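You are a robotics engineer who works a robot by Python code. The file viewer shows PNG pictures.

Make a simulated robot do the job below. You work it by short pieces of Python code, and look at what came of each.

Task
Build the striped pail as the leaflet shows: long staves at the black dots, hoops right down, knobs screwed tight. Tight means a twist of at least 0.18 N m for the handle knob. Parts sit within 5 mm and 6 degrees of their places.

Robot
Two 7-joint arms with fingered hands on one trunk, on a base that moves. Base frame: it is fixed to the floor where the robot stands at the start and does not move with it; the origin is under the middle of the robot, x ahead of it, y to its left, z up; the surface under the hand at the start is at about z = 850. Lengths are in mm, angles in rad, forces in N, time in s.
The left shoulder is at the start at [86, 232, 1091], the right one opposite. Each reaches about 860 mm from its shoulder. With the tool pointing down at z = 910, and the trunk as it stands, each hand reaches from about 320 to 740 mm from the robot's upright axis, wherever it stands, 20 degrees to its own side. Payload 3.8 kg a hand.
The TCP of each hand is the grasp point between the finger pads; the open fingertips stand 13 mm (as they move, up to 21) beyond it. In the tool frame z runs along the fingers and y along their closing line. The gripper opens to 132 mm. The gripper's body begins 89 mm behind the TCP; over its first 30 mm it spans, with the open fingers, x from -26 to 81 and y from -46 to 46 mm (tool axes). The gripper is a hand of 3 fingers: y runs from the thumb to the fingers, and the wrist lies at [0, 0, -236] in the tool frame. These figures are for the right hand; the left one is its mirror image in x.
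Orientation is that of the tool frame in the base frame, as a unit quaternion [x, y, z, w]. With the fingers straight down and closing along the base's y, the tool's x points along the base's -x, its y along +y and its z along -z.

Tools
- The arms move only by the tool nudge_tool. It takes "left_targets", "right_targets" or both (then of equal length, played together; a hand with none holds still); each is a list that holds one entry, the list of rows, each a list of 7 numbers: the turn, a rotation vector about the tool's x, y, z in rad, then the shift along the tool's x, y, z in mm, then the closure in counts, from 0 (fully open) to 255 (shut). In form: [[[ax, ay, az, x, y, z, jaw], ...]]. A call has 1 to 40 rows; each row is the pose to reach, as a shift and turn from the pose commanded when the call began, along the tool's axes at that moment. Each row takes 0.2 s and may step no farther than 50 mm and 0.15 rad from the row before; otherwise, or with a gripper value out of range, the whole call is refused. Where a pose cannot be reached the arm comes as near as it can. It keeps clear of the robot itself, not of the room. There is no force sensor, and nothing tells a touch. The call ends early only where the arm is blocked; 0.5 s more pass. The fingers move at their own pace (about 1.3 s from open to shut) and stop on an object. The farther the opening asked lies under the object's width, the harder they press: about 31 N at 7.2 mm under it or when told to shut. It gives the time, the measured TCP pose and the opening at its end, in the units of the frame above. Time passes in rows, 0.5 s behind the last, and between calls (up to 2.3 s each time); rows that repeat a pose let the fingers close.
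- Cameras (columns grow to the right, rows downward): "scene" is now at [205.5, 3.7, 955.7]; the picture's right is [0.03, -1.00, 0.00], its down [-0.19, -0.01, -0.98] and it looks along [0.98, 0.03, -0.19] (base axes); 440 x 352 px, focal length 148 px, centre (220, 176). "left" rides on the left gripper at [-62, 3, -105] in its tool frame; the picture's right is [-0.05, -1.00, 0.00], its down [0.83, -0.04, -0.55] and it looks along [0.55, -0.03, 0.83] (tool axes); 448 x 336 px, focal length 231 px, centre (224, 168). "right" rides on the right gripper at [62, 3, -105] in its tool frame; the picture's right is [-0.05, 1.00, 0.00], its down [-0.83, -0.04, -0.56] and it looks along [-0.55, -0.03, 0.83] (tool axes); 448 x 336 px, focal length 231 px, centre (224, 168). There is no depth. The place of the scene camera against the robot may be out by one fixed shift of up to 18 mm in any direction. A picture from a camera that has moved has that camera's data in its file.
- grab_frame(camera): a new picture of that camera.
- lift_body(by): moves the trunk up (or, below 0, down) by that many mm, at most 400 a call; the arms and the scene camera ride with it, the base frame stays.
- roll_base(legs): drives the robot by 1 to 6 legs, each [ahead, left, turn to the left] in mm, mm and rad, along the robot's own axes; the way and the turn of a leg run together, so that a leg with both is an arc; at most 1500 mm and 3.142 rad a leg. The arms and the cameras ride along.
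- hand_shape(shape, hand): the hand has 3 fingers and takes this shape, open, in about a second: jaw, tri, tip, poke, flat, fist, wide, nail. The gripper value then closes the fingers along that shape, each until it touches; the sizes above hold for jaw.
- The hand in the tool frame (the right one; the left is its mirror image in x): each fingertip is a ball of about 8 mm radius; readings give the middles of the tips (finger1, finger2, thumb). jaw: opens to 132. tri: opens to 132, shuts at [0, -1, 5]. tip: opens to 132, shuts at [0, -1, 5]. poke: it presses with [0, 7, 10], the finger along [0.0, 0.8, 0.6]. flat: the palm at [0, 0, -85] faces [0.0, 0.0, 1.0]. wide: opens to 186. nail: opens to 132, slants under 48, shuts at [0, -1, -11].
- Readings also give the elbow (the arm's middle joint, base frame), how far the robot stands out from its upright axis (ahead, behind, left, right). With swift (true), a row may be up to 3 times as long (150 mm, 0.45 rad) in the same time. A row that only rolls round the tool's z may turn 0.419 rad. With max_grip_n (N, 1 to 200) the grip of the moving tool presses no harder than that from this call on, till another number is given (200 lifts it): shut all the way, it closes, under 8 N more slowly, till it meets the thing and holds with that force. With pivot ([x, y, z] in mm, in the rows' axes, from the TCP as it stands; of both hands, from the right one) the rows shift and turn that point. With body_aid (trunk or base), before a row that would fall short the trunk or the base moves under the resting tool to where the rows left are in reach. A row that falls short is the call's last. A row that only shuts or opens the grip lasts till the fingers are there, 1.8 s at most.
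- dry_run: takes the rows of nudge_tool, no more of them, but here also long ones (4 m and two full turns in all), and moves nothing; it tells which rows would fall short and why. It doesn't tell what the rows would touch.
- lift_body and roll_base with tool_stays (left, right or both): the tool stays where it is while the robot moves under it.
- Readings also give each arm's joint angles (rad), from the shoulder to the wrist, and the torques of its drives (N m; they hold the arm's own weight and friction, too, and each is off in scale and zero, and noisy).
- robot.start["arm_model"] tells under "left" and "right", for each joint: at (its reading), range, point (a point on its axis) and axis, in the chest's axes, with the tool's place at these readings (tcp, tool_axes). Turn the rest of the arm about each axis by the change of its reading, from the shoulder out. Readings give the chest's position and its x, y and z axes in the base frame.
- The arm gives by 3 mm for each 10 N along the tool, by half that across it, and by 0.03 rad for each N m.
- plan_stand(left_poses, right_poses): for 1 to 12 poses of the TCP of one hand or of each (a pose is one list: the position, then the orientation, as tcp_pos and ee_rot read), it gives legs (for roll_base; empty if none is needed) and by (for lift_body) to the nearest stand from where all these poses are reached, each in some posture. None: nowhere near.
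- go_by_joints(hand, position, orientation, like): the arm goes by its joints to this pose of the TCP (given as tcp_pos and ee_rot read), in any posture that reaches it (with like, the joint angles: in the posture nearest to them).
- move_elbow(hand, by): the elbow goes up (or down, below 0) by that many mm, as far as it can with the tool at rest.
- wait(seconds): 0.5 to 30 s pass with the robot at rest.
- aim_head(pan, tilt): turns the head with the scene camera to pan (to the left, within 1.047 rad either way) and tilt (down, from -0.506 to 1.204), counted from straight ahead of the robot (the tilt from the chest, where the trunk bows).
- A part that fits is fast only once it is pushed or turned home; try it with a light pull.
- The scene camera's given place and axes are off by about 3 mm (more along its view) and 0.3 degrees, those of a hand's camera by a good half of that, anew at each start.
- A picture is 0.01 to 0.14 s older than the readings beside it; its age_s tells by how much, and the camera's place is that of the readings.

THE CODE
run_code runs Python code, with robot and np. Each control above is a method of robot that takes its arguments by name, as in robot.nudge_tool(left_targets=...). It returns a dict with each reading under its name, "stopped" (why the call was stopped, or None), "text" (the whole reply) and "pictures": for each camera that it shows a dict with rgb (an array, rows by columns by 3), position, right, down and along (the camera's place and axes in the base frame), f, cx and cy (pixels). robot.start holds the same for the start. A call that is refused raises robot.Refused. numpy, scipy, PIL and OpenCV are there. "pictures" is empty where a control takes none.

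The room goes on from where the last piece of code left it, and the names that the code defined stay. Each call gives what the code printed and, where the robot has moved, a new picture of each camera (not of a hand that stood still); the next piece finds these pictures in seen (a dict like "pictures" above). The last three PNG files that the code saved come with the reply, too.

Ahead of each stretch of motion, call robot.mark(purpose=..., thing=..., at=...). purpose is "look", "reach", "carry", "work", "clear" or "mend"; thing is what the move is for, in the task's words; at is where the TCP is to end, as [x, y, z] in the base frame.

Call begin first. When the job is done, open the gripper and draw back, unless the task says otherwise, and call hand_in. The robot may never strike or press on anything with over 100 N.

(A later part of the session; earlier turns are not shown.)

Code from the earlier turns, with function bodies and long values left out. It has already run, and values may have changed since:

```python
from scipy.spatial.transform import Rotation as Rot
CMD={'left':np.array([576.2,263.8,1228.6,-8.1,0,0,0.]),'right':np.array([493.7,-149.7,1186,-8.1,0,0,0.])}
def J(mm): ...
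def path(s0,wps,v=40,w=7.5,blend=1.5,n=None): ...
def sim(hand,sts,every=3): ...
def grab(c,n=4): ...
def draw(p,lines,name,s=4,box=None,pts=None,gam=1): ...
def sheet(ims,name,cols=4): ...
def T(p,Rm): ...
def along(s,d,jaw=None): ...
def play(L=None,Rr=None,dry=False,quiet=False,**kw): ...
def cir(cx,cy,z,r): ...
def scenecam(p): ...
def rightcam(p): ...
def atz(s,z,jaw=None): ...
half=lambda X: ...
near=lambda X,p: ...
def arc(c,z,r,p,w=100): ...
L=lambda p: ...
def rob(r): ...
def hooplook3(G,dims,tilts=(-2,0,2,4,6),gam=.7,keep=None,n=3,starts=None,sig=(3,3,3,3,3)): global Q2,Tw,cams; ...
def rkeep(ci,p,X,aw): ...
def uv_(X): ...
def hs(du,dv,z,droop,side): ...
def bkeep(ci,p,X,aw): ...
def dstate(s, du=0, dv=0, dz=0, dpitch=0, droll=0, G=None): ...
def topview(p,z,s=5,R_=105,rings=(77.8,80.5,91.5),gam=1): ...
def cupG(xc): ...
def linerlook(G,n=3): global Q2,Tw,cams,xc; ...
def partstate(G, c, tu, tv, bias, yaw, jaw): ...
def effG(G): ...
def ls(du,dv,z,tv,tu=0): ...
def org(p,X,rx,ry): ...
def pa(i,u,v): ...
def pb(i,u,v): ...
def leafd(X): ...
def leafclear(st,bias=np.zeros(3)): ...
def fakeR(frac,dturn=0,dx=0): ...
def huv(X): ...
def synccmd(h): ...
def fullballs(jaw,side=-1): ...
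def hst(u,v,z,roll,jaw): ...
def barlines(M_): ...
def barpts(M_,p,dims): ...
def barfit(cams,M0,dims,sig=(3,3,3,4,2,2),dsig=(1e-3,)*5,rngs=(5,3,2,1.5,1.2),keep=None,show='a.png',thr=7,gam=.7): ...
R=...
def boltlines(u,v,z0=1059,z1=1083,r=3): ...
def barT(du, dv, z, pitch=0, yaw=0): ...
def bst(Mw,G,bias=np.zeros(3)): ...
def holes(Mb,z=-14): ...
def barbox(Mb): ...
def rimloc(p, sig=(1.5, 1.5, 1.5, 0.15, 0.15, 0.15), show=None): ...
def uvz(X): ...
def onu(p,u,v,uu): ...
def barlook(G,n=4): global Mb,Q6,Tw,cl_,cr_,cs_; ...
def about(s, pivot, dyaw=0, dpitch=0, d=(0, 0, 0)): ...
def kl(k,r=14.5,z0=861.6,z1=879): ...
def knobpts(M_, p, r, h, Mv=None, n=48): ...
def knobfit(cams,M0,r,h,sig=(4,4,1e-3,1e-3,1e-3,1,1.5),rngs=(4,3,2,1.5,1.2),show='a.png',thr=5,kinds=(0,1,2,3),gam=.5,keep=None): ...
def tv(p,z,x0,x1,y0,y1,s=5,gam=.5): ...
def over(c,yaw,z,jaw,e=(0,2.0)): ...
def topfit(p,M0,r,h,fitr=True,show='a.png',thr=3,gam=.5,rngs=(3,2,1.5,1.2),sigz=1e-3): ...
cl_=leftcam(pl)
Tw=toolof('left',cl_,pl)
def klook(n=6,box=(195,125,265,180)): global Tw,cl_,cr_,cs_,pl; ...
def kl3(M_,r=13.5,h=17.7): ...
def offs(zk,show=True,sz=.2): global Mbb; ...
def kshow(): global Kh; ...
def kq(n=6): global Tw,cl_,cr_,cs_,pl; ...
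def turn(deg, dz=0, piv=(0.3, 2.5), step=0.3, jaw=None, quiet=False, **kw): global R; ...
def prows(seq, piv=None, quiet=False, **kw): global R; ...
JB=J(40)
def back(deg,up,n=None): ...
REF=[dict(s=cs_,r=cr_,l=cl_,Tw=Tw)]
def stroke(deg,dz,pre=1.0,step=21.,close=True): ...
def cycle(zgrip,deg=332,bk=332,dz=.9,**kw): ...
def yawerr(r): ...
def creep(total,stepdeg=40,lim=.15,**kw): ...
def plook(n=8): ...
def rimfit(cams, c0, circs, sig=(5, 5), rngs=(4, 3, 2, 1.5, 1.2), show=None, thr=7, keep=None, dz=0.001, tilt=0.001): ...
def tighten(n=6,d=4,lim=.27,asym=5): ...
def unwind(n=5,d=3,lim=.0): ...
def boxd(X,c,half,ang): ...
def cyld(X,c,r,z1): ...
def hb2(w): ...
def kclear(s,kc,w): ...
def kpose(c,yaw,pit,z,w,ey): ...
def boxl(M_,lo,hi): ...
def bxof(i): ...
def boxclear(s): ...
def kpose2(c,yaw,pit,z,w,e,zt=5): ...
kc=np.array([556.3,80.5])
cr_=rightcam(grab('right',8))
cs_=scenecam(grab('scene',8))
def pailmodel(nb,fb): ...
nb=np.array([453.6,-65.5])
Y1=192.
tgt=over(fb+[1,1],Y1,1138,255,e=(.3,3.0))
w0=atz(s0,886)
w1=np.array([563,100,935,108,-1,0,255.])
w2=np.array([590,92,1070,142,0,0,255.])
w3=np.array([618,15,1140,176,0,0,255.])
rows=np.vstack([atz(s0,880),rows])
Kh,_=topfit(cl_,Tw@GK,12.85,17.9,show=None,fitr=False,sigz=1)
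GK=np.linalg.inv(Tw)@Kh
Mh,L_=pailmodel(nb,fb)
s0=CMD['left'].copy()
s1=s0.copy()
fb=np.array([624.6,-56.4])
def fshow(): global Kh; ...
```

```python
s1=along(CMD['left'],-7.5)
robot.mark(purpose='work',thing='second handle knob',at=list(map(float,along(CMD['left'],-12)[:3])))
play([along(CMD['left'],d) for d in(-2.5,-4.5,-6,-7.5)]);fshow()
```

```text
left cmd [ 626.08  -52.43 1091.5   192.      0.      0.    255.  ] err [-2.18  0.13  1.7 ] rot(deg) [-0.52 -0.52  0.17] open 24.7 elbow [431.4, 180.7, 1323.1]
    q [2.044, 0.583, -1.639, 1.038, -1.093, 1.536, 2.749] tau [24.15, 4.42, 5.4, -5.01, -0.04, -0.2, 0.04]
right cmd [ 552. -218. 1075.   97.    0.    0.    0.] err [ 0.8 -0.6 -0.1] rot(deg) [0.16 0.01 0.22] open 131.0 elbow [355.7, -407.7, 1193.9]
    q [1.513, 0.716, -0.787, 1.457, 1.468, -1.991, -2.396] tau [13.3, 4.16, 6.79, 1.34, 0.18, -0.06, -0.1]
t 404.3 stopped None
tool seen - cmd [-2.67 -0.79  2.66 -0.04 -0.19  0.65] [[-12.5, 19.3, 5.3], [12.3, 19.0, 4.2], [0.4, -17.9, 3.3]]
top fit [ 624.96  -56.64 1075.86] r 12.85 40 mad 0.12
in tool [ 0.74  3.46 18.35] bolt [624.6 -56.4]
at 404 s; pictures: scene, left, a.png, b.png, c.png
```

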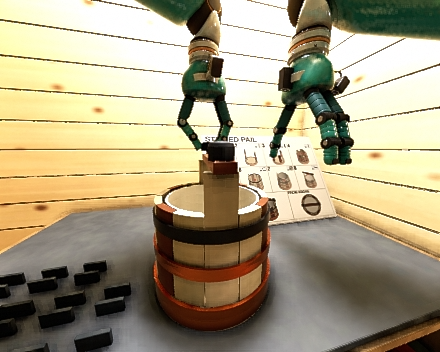

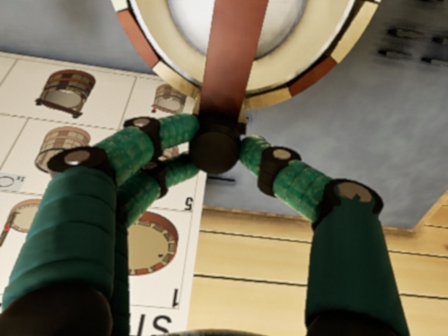

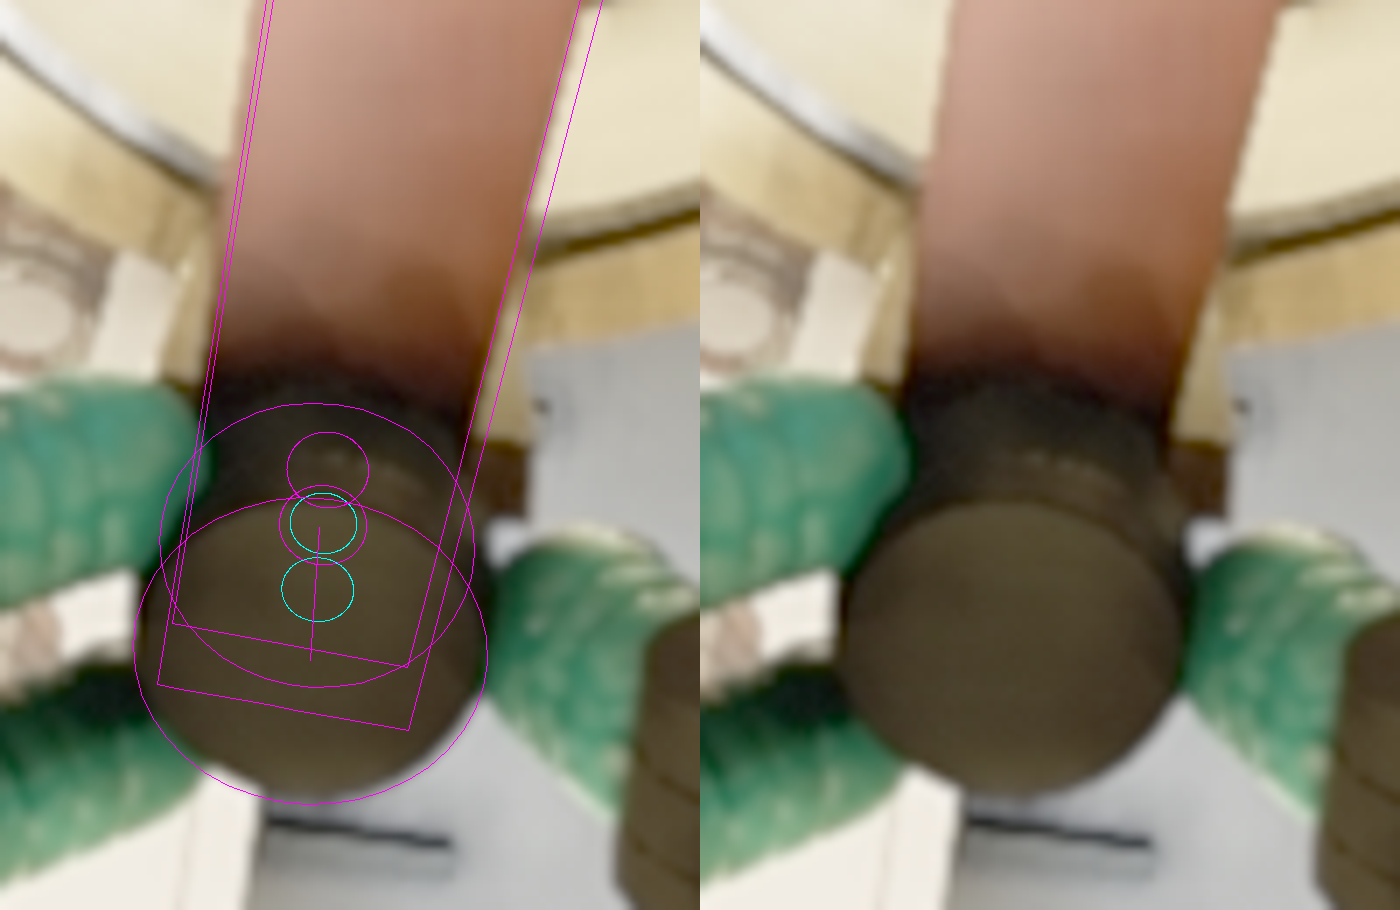

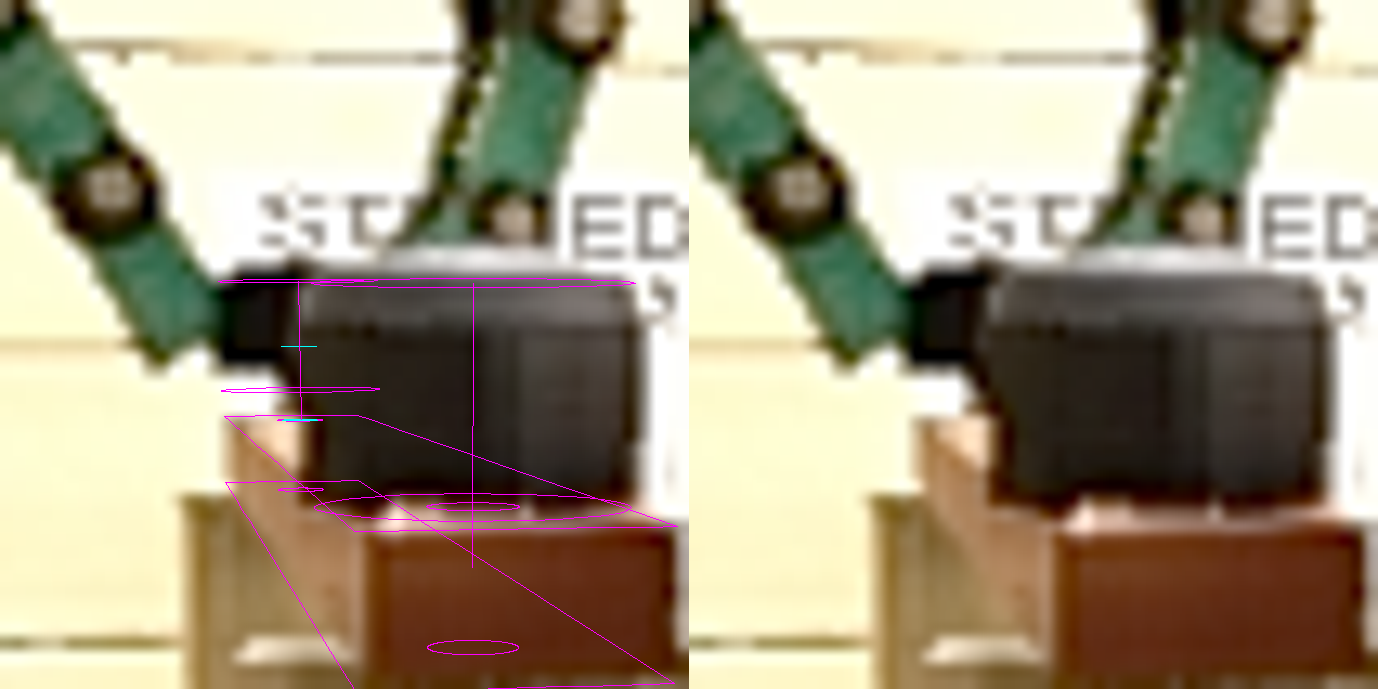

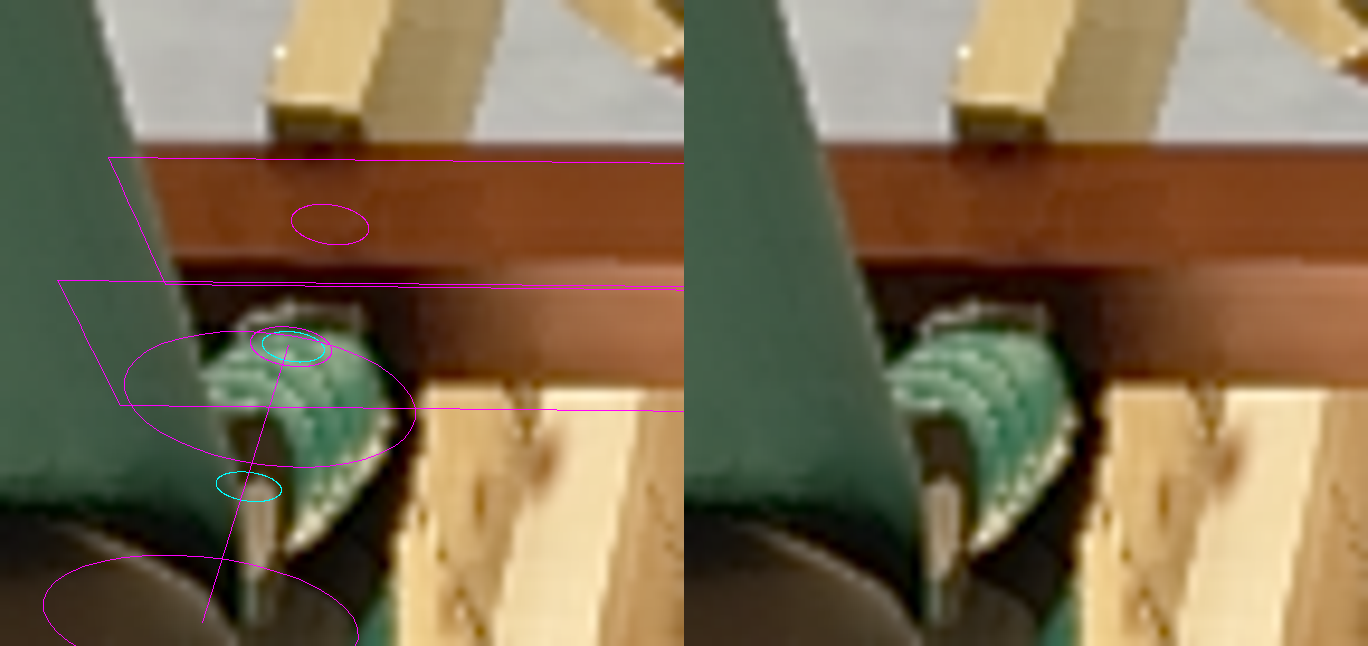

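```python
PV=(-.2,2.7)
prows([(0,2.5,255),(0,4,255),(0,5.2,255)])
print('tau1 free was 24.2')
if R['left_joint torques'][0]<23.3:
    n=15;prows([(325*i/n,.8*i/n,255) for i in range(1,n+1)])
def fq(n=8):
    klook(n);REF.append(dict(s=cs_,r=cr_,l=cl_,Tw=Tw))
    sheet([draw(cs_,[],None,13,(185,125,238,175),gam=.6),draw(cr_,[],None,9.5,(100,268,172,336),gam=.6)],'a.png',2)
    draw(cl_,[],'b.png',6,(150,70,290,200),gam=.5)
fq()
```

```text
cmd [ 626.08  -52.43 1086.3   192.     -0.      0.    255.  ] err [-0.88 -1.27  3.3 ] q7 2.751 tau [21.27, 3.95, 4.59, -4.12, 0.12, -0.17, 0.04] open 23.9 [[-11.4, 20.3, 3.6], [12.3, 19.0, 4.2], [0.4, -17.9, 3.3]] t 405.1
tau1 free was 24.2
cmd [ 624.61  -53.12 1085.5  -133.     -0.      0.    255.  ] err [-2.41  0.12  3.8 ] q7 -2.847 tau [23.09, 3.22, 4.95, -2.58, 0.0, -0.14, -0.04] open 23.9 [[-11.4, 20.3, 3.6], [12.0, 18.7, 3.3], [0.4, -17.9, 3.3]] t 408.5
tool seen - cmd [-1.11 -1.5   4.89  0.11  0.16  0.94] [[-11.4, 20.3, 3.6], [12.0, 18.7, 3.3], [0.4, -17.9, 3.3]]
at 409 s; pictures: scene, left, a.png, b.png
```

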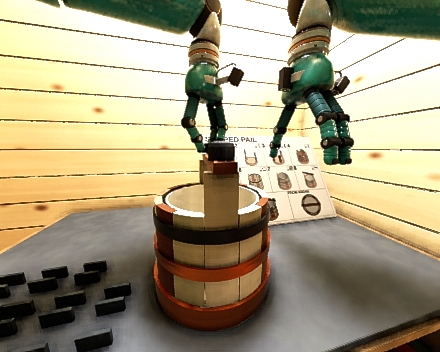

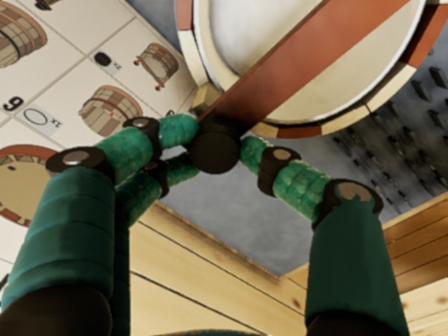

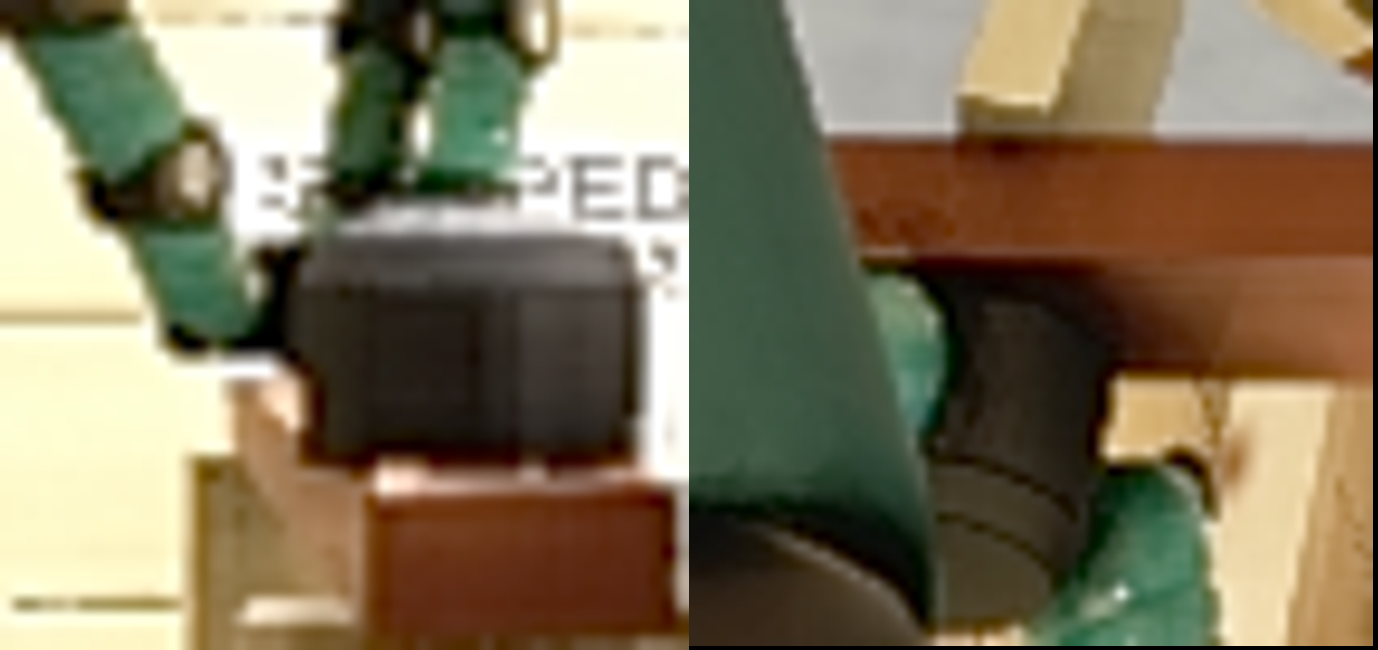

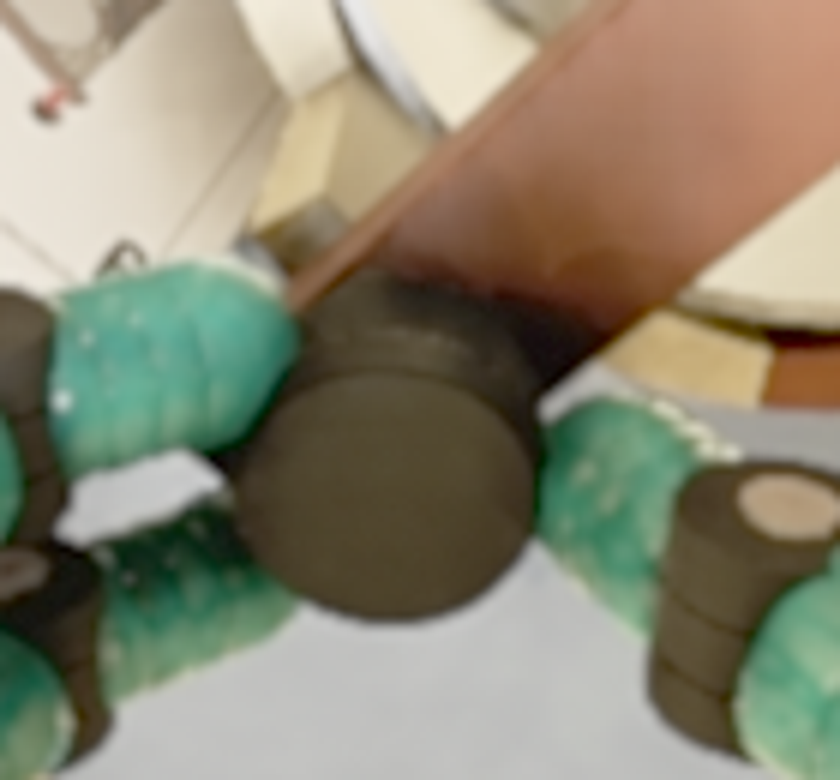

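```python
robot.mark(purpose='work',thing='second handle knob',at=list(map(float,CMD['left'][:3]+[0,0,1])))
cycle(1088.0,deg=325,bk=325,dz=1.8);cycle(1087.6,deg=325,bk=325,dz=1.1);fq()
```

```text
cmd [ 624.61  -53.12 1086.2  -133.     -0.      0.    255.  ] err [-1.51 -0.08  2.4 ] q7 -2.852 tau [25.77, 3.82, 5.74, -2.98, 0.06, 0.0, 0.04] open 24.9 [[-12.2, 18.0, 3.4], [12.2, 20.0, 3.8], [0.2, -17.7, 2.6]] t 416.8
cmd [ 624.61  -53.12 1086.5  -133.     -0.      0.    255.  ] err [-1.61 -0.48  0.7 ] q7 -2.854 tau [24.68, 4.33, 6.1, -2.39, 0.3, -0.05, -0.01] open 21.8 [[-11.8, 17.7, 4.8], [11.9, 18.1, 5.6], [0.0, -17.7, 4.0]] t 425.7
tool seen - cmd [-1.57 -1.66  3.99 -0.27  0.16  0.6 ] [[-11.8, 17.7, 4.8], [11.9, 18.1, 5.6], [0.0, -17.7, 4.0]]
at 426 s; pictures: scene, a.png, b.png
```

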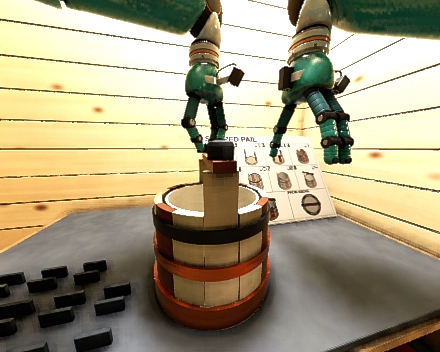

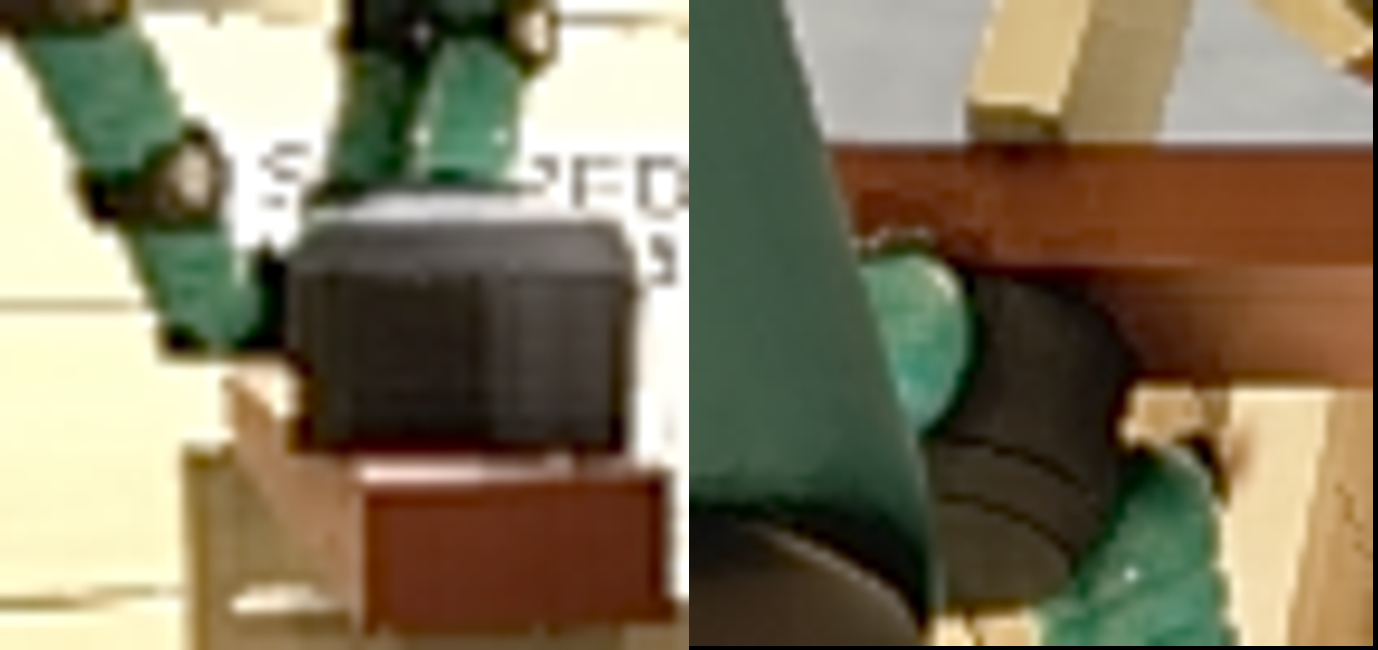

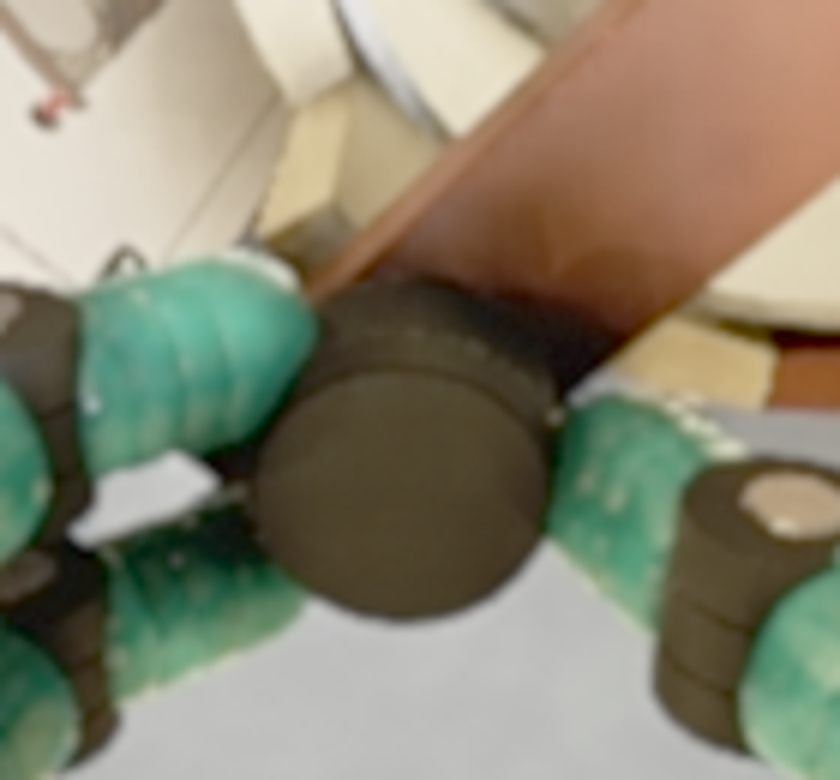

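```python
def seamh(p,c0,show=None):
    # handle's top edge gives the height reference; returns overlay
    pass
ims=[]
for c,bx in((fb,(110,280,172,336)),(nb,(295,280,357,336))):
    L_=[(cir(*c,1070.8+14.2+g_,13.1),col) for g_,col in((0,(0,255,0)),(3,(255,255,0)))]+barlines(pailmodel(nb,fb)[0])
    ims+=[draw(cr_,L_,None,11,bx,gam=.45),draw(cr_,[],None,11,bx,gam=.45)]
sheet(ims,'a.png',2)
```

```text
at 426 s; pictures: a.png
```

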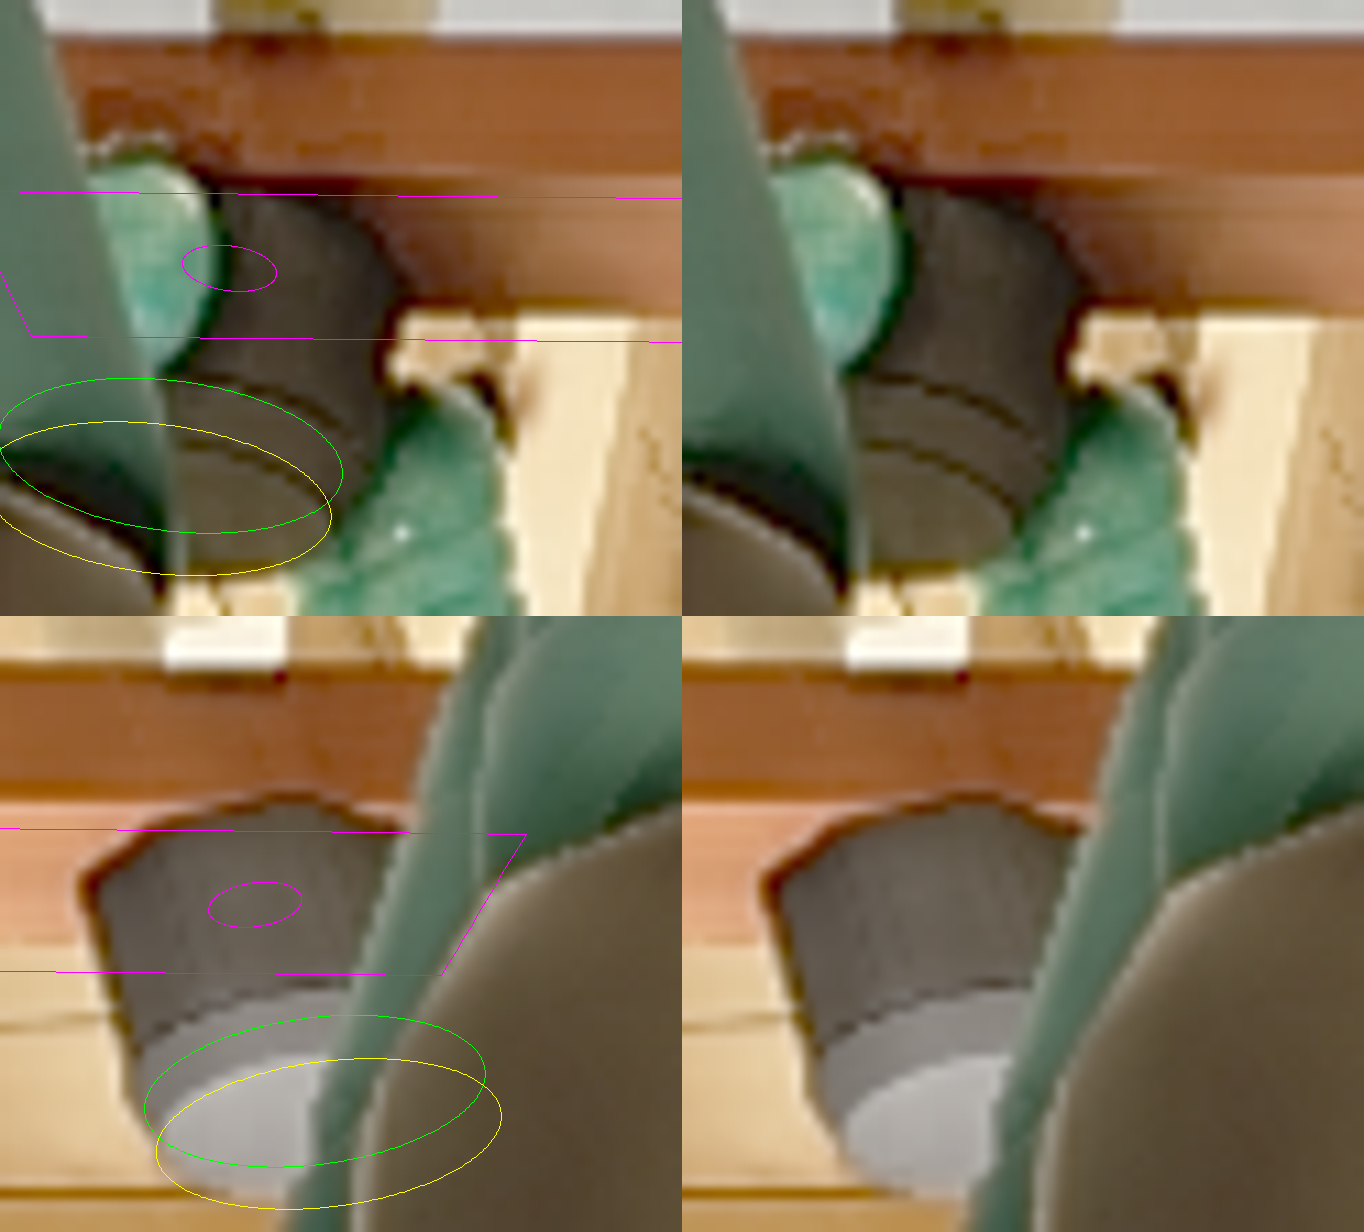

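```python
def creep2(total,stepdeg=40,lim=.11,asym=3.5):
    done=0;ft=R['left_fingertips'];a0=ft[0][1]-ft[1][1]
    while done<total-1:
        d=min(stepdeg,total-done);n=int(np.ceil(d/21));r=prows([(d*i/n,d*i/n/360,255) for i in range(1,n+1)],quiet=True);done+=d
        t=r['left_joint torques'];ft=r['left_fingertips'];print(round(done),'tau',t,'yawerr',round(yawerr(r),2),'q7',r['left_joint angles'][6],'dz',round(r['left_tcp_pos'][2]-CMD['left'][2],1),ft)
        if t[6]<-lim or r['stopped'] or ft[0][1]-ft[1][1]-a0>asym or abs(t[4])>1.6: return done,True
    return done,False
def regrip(zg,bk=325):
    up=zg-CMD['left'][2]
    return prows(back(bk,up)+[(-bk,-up+.2,J(28)),(-bk,-up+.5,J(23)),(-bk,-up+1,255),(-bk,-up+1,255)],max_grip_n=200)
regrip(1087.4);print(creep2(325,325/8));fq()
```

```text
cmd [ 626.08  -52.43 1086.4   192.     -0.      0.    255.  ] err [-1.48 -1.17  1.2 ] q7 2.756 tau [26.47, 5.6, 5.97, -5.75, -0.39, 0.06, 0.01] open 24.6 [[-12.0, 17.2, 4.2], [11.8, 15.9, 4.5], [-0.3, -17.2, 1.8]] t 431.8
41 tau [27.34, 4.98, 6.1, -5.69, -0.54, 0.23, -0.04] yawerr -0.09 q7 2.054 dz 1.2 [[-12.0, 17.2, 4.2], [11.8, 15.9, 4.5], [-0.3, -17.2, 1.8]]
81 tau [27.86, 6.04, 6.57, -6.13, -0.88, -0.43, -0.01] yawerr -0.13 q7 1.354 dz 2.3 [[-12.0, 17.2, 4.2], [11.8, 15.9, 4.5], [-0.3, -17.2, 1.8]]
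122 tau [28.49, 5.09, 5.98, -5.26, -0.6, -0.4, -0.06] yawerr 0.08 q7 0.654 dz 1.9 [[-12.0, 17.2, 4.2], [11.8, 15.9, 4.5], [-0.3, -17.2, 1.8]]
162 tau [27.57, 5.16, 7.01, -4.12, -0.38, -0.64, 0.03] yawerr 0.05 q7 -0.042 dz 1.3 [[-12.0, 17.2, 4.2], [11.8, 15.9, 4.5], [-0.3, -17.2, 1.8]]
203 tau [28.55, 5.11, 6.82, -3.61, -0.01, -0.52, 0.04] yawerr 0.22 q7 -0.735 dz 1.5 [[-12.0, 17.2, 4.2], [11.8, 15.9, 4.5], [-0.3, -17.2, 1.8]]
244 tau [27.34, 4.58, 7.04, -3.76, -0.08, -0.38, -0.02] yawerr -0.05 q7 -1.433 dz 1.9 [[-11.5, 17.2, 3.7], [11.8, 15.9, 4.5], [-0.3, -17.2, 1.8]]
284 tau [27.06, 4.8, 6.96, -2.86, 0.09, -0.05, -0.01] yawerr 0.11 q7 -2.138 dz 1.3 [[-12.9, 17.3, 2.5], [11.8, 15.9, 4.5], [-0.3, -17.2, 1.8]]
325 tau [26.51, 4.85, 6.79, -2.54, -0.02, 0.16, 0.04] yawerr 0.28 q7 -2.84 dz 1.0 [[-12.9, 17.3, 2.5], [11.8, 15.9, 4.5], [-0.3, -17.2, 1.8]]
(325.0, False)
tool seen - cmd [-1.82 -1.13  3.22  0.01 -0.06  0.9 ] [[-12.9, 17.3, 2.5], [11.8, 15.9, 4.5], [-0.3, -17.2, 1.8]]
at 439 s; pictures: scene, a.png, b.png
```

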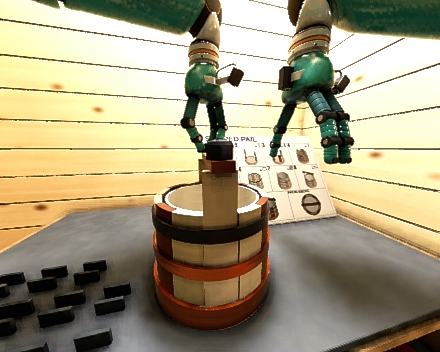

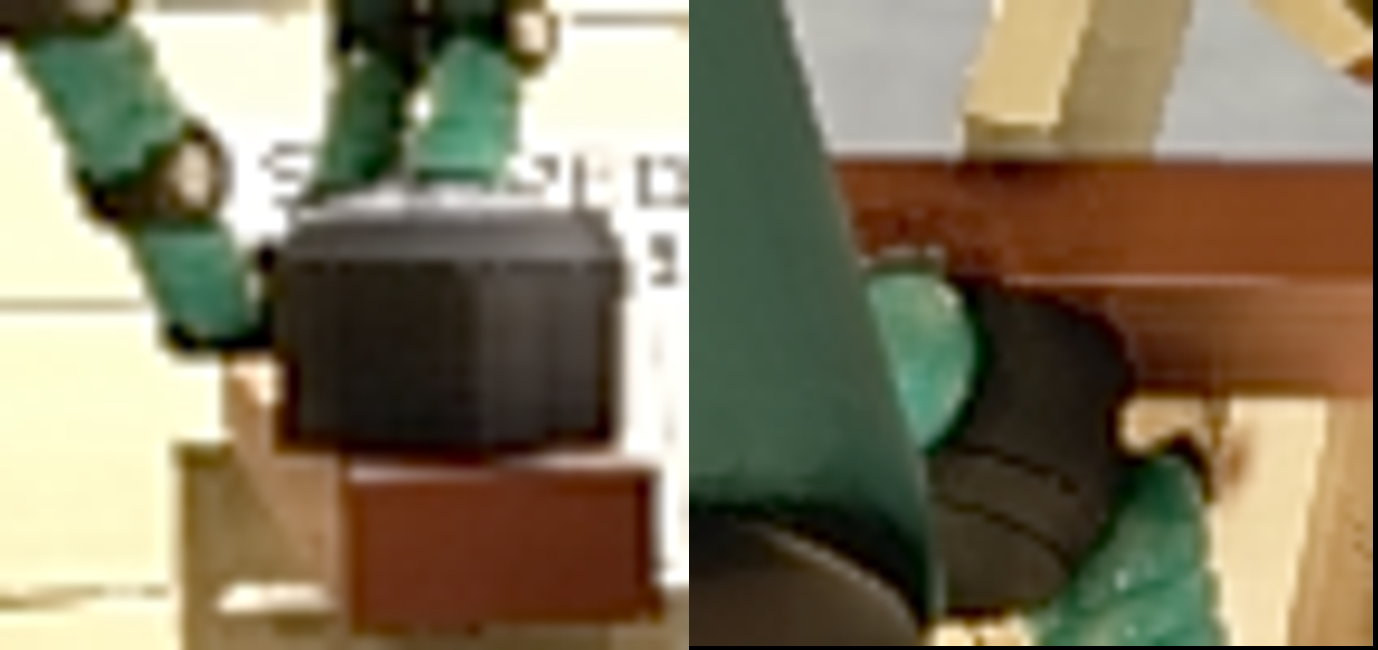

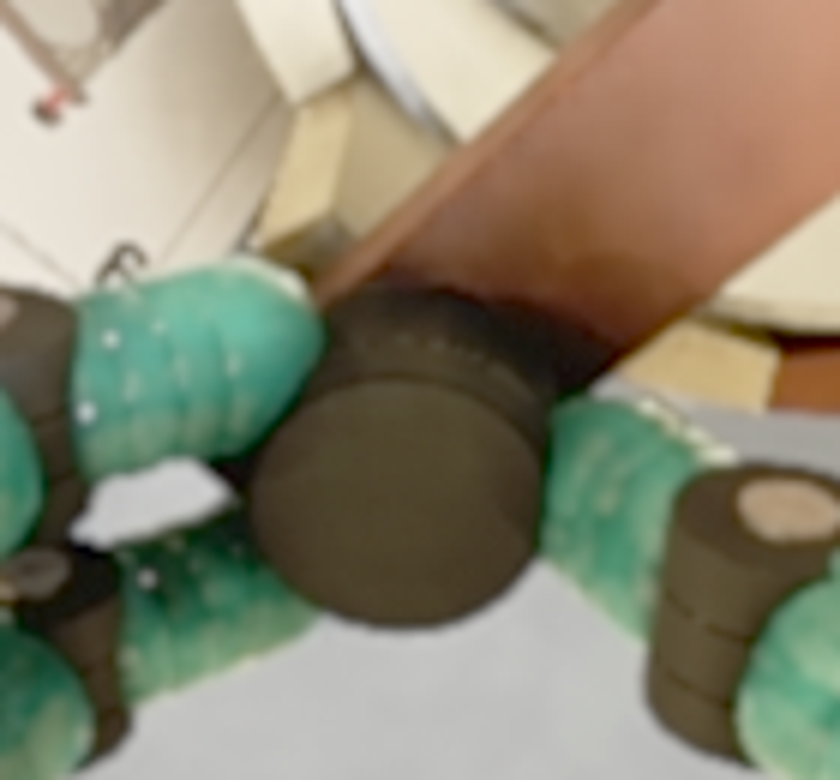

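```python
def regrip2(zg,bk=325,down=1.8,sink=2.6):
    up=zg-CMD['left'][2];b=back(bk,up)
    seq=[(0,down,255),(0,down*.5,J(27)),(0,-up*.7,JB)]+b[1:]+[(-bk,-up+.2,J(28)),(-bk,-up+.8,J(23)),(-bk,-up+sink*.8,255),(-bk,-up+sink,255)]
    return prows(seq,max_grip_n=200)
regrip2(1087.2);res=creep2(325,325/10);print(res);fq()
```

```text
cmd [ 626.08  -52.43 1084.6   192.     -0.      0.    255.  ] err [-2.68  0.13  3.6 ] q7 2.765 tau [22.8, 3.97, 5.06, -4.18, -0.05, -0.07, 0.05] open 25.4 [[-12.3, 18.7, 3.5], [11.4, 16.6, 4.0], [-0.3, -17.2, 1.8]] t 444.4
32 tau [22.56, 3.69, 5.05, -4.63, -0.25, 0.08, -0.01] yawerr 0.33 q7 2.199 dz 3.3 [[-12.3, 18.7, 3.5], [11.4, 16.6, 4.0], [-0.3, -17.2, 1.8]]
65 tau [24.73, 4.56, 5.08, -3.94, -0.18, 0.13, -0.02] yawerr 0.28 q7 1.642 dz 3.4 [[-12.3, 18.7, 3.5], [11.4, 16.6, 4.0], [-0.3, -17.2, 1.8]]
98 tau [23.29, 3.92, 5.23, -3.99, -0.1, -0.04, -0.03] yawerr 0.28 q7 1.075 dz 3.2 [[-12.3, 18.7, 3.5], [11.4, 16.6, 4.0], [-0.3, -17.2, 1.8]]
130 tau [22.9, 4.36, 5.17, -3.23, -0.1, -0.07, -0.04] yawerr 0.26 q7 0.52 dz 3.1 [[-12.3, 18.7, 3.5], [11.4, 16.6, 4.0], [-0.3, -17.2, 1.8]]
162 tau [23.1, 3.87, 5.24, -3.48, -0.12, -0.22, -0.08] yawerr 0.05 q7 -0.044 dz 2.4 [[-12.3, 18.7, 3.5], [11.4, 16.6, 4.0], [-0.3, -17.2, 1.8]]
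195 tau [23.66, 4.44, 5.53, -3.24, -0.35, -0.47, -0.11] yawerr 0.25 q7 -0.592 dz 2.4 [[-12.3, 18.7, 3.5], [12.1, 16.1, 4.4], [-0.3, -17.2, 1.8]]
228 tau [25.74, 3.69, 5.94, -3.42, -0.28, -0.68, -0.39] yawerr 0.44 q7 -1.143 dz 2.2 [[-12.3, 18.7, 3.5], [11.8, 14.1, 2.6], [-0.3, -17.2, 1.8]]
(227.5, True)
tool seen - cmd [1.35 0.61 3.42 0.34 0.37 0.36] [[-12.3, 18.7, 3.5], [11.8, 14.1, 2.6], [-0.3, -17.2, 1.8]]
at 450 s; pictures: scene, left, a.png, b.png
```

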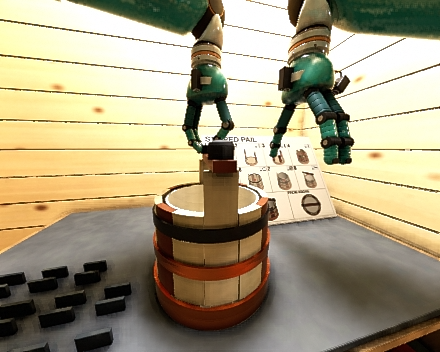

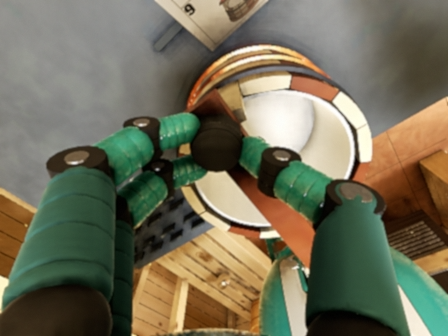

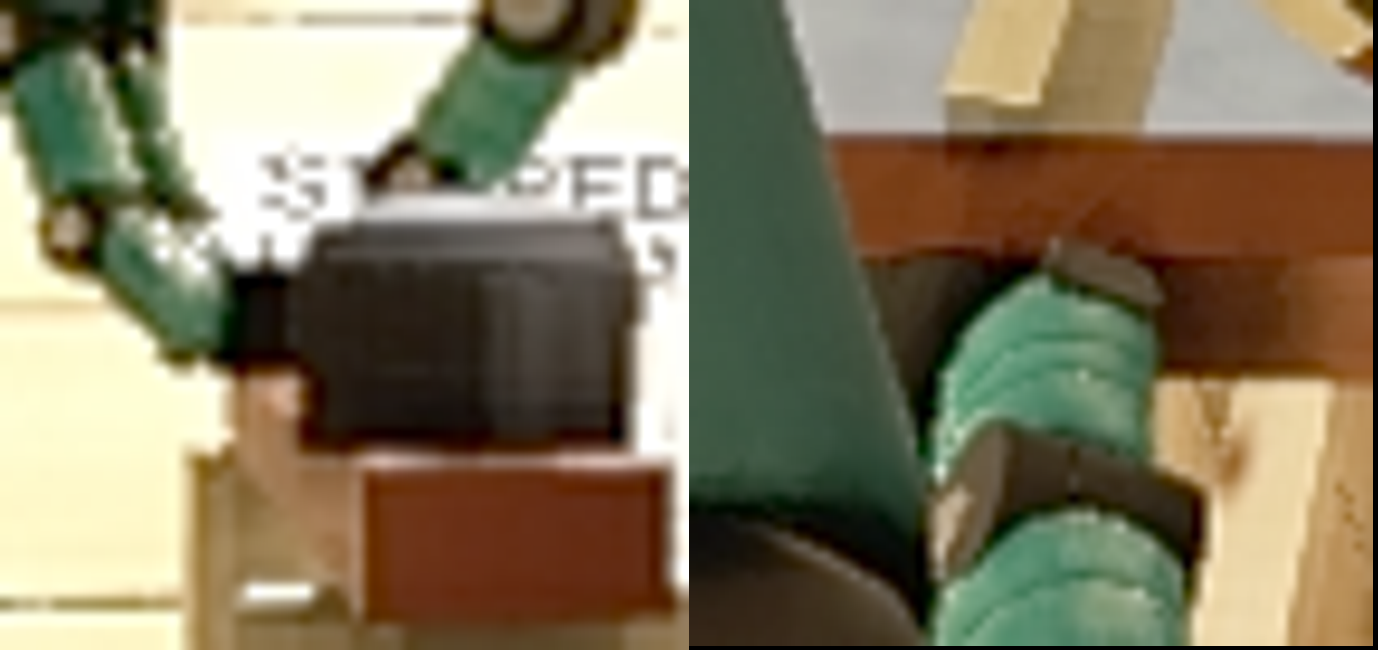

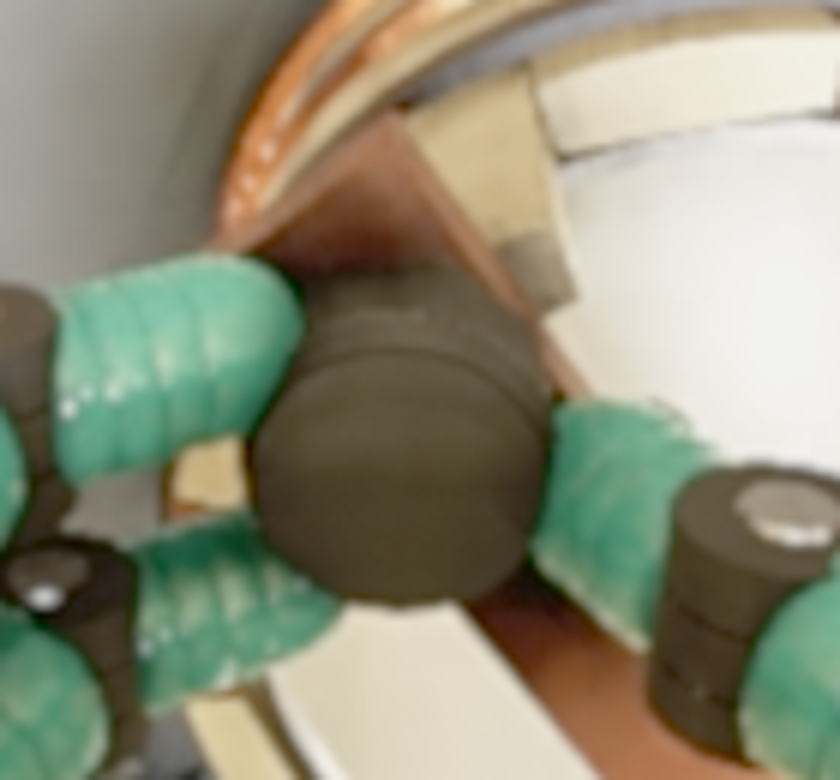

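```python
tighten(1,3,lim=.5,asym=2)
q0=dict(s=scenecam(grab('scene',6)),r=rightcam(grab('right',6)))
prows([(-2.5,0,255),(-5,0,255)])
if R['left_joint torques'][6]<-.07: unwind(2,2,-.07)
fq()
sheet([draw(q['r'],[],None,3.1,(120,100,345,336),gam=.8) for q in(q0,REF[-1])],'c.png',2)
```

```text
3 tau [25.53, 4.16, 5.88, -3.73, -0.45, -0.71, -0.41] yawerr 0.8 q7 -1.194 open 24.4 [[-12.3, 18.7, 3.5], [11.8, 14.1, 2.6], [-0.3, -17.2, 1.8]]
cmd [ 624.79  -57.25 1083.97  -33.5    -0.      0.    255.  ] err [-3.09  1.45  2.23] q7 -1.114 tau [25.08, 4.64, 6.28, -2.94, 0.07, -0.62, -0.1] open 24.3 [[-12.3, 18.7, 3.5], [11.8, 14.1, 2.6], [-0.3, -17.2, 1.8]] t 451.5
-2 tau [25.34, 4.66, 6.63, -3.31, 0.03, -0.56, 0.08] yawerr 0.18 [[-12.3, 18.7, 3.5], [11.8, 14.1, 2.6], [-0.3, -17.2, 1.8]]
tool seen - cmd [-0.27 -1.04  3.75 -0.16  0.43  0.5 ] [[-12.3, 18.7, 3.5], [11.8, 14.1, 2.6], [-0.3, -17.2, 1.8]]
at 452 s; pictures: scene, left, a.png, b.png, c.png
```

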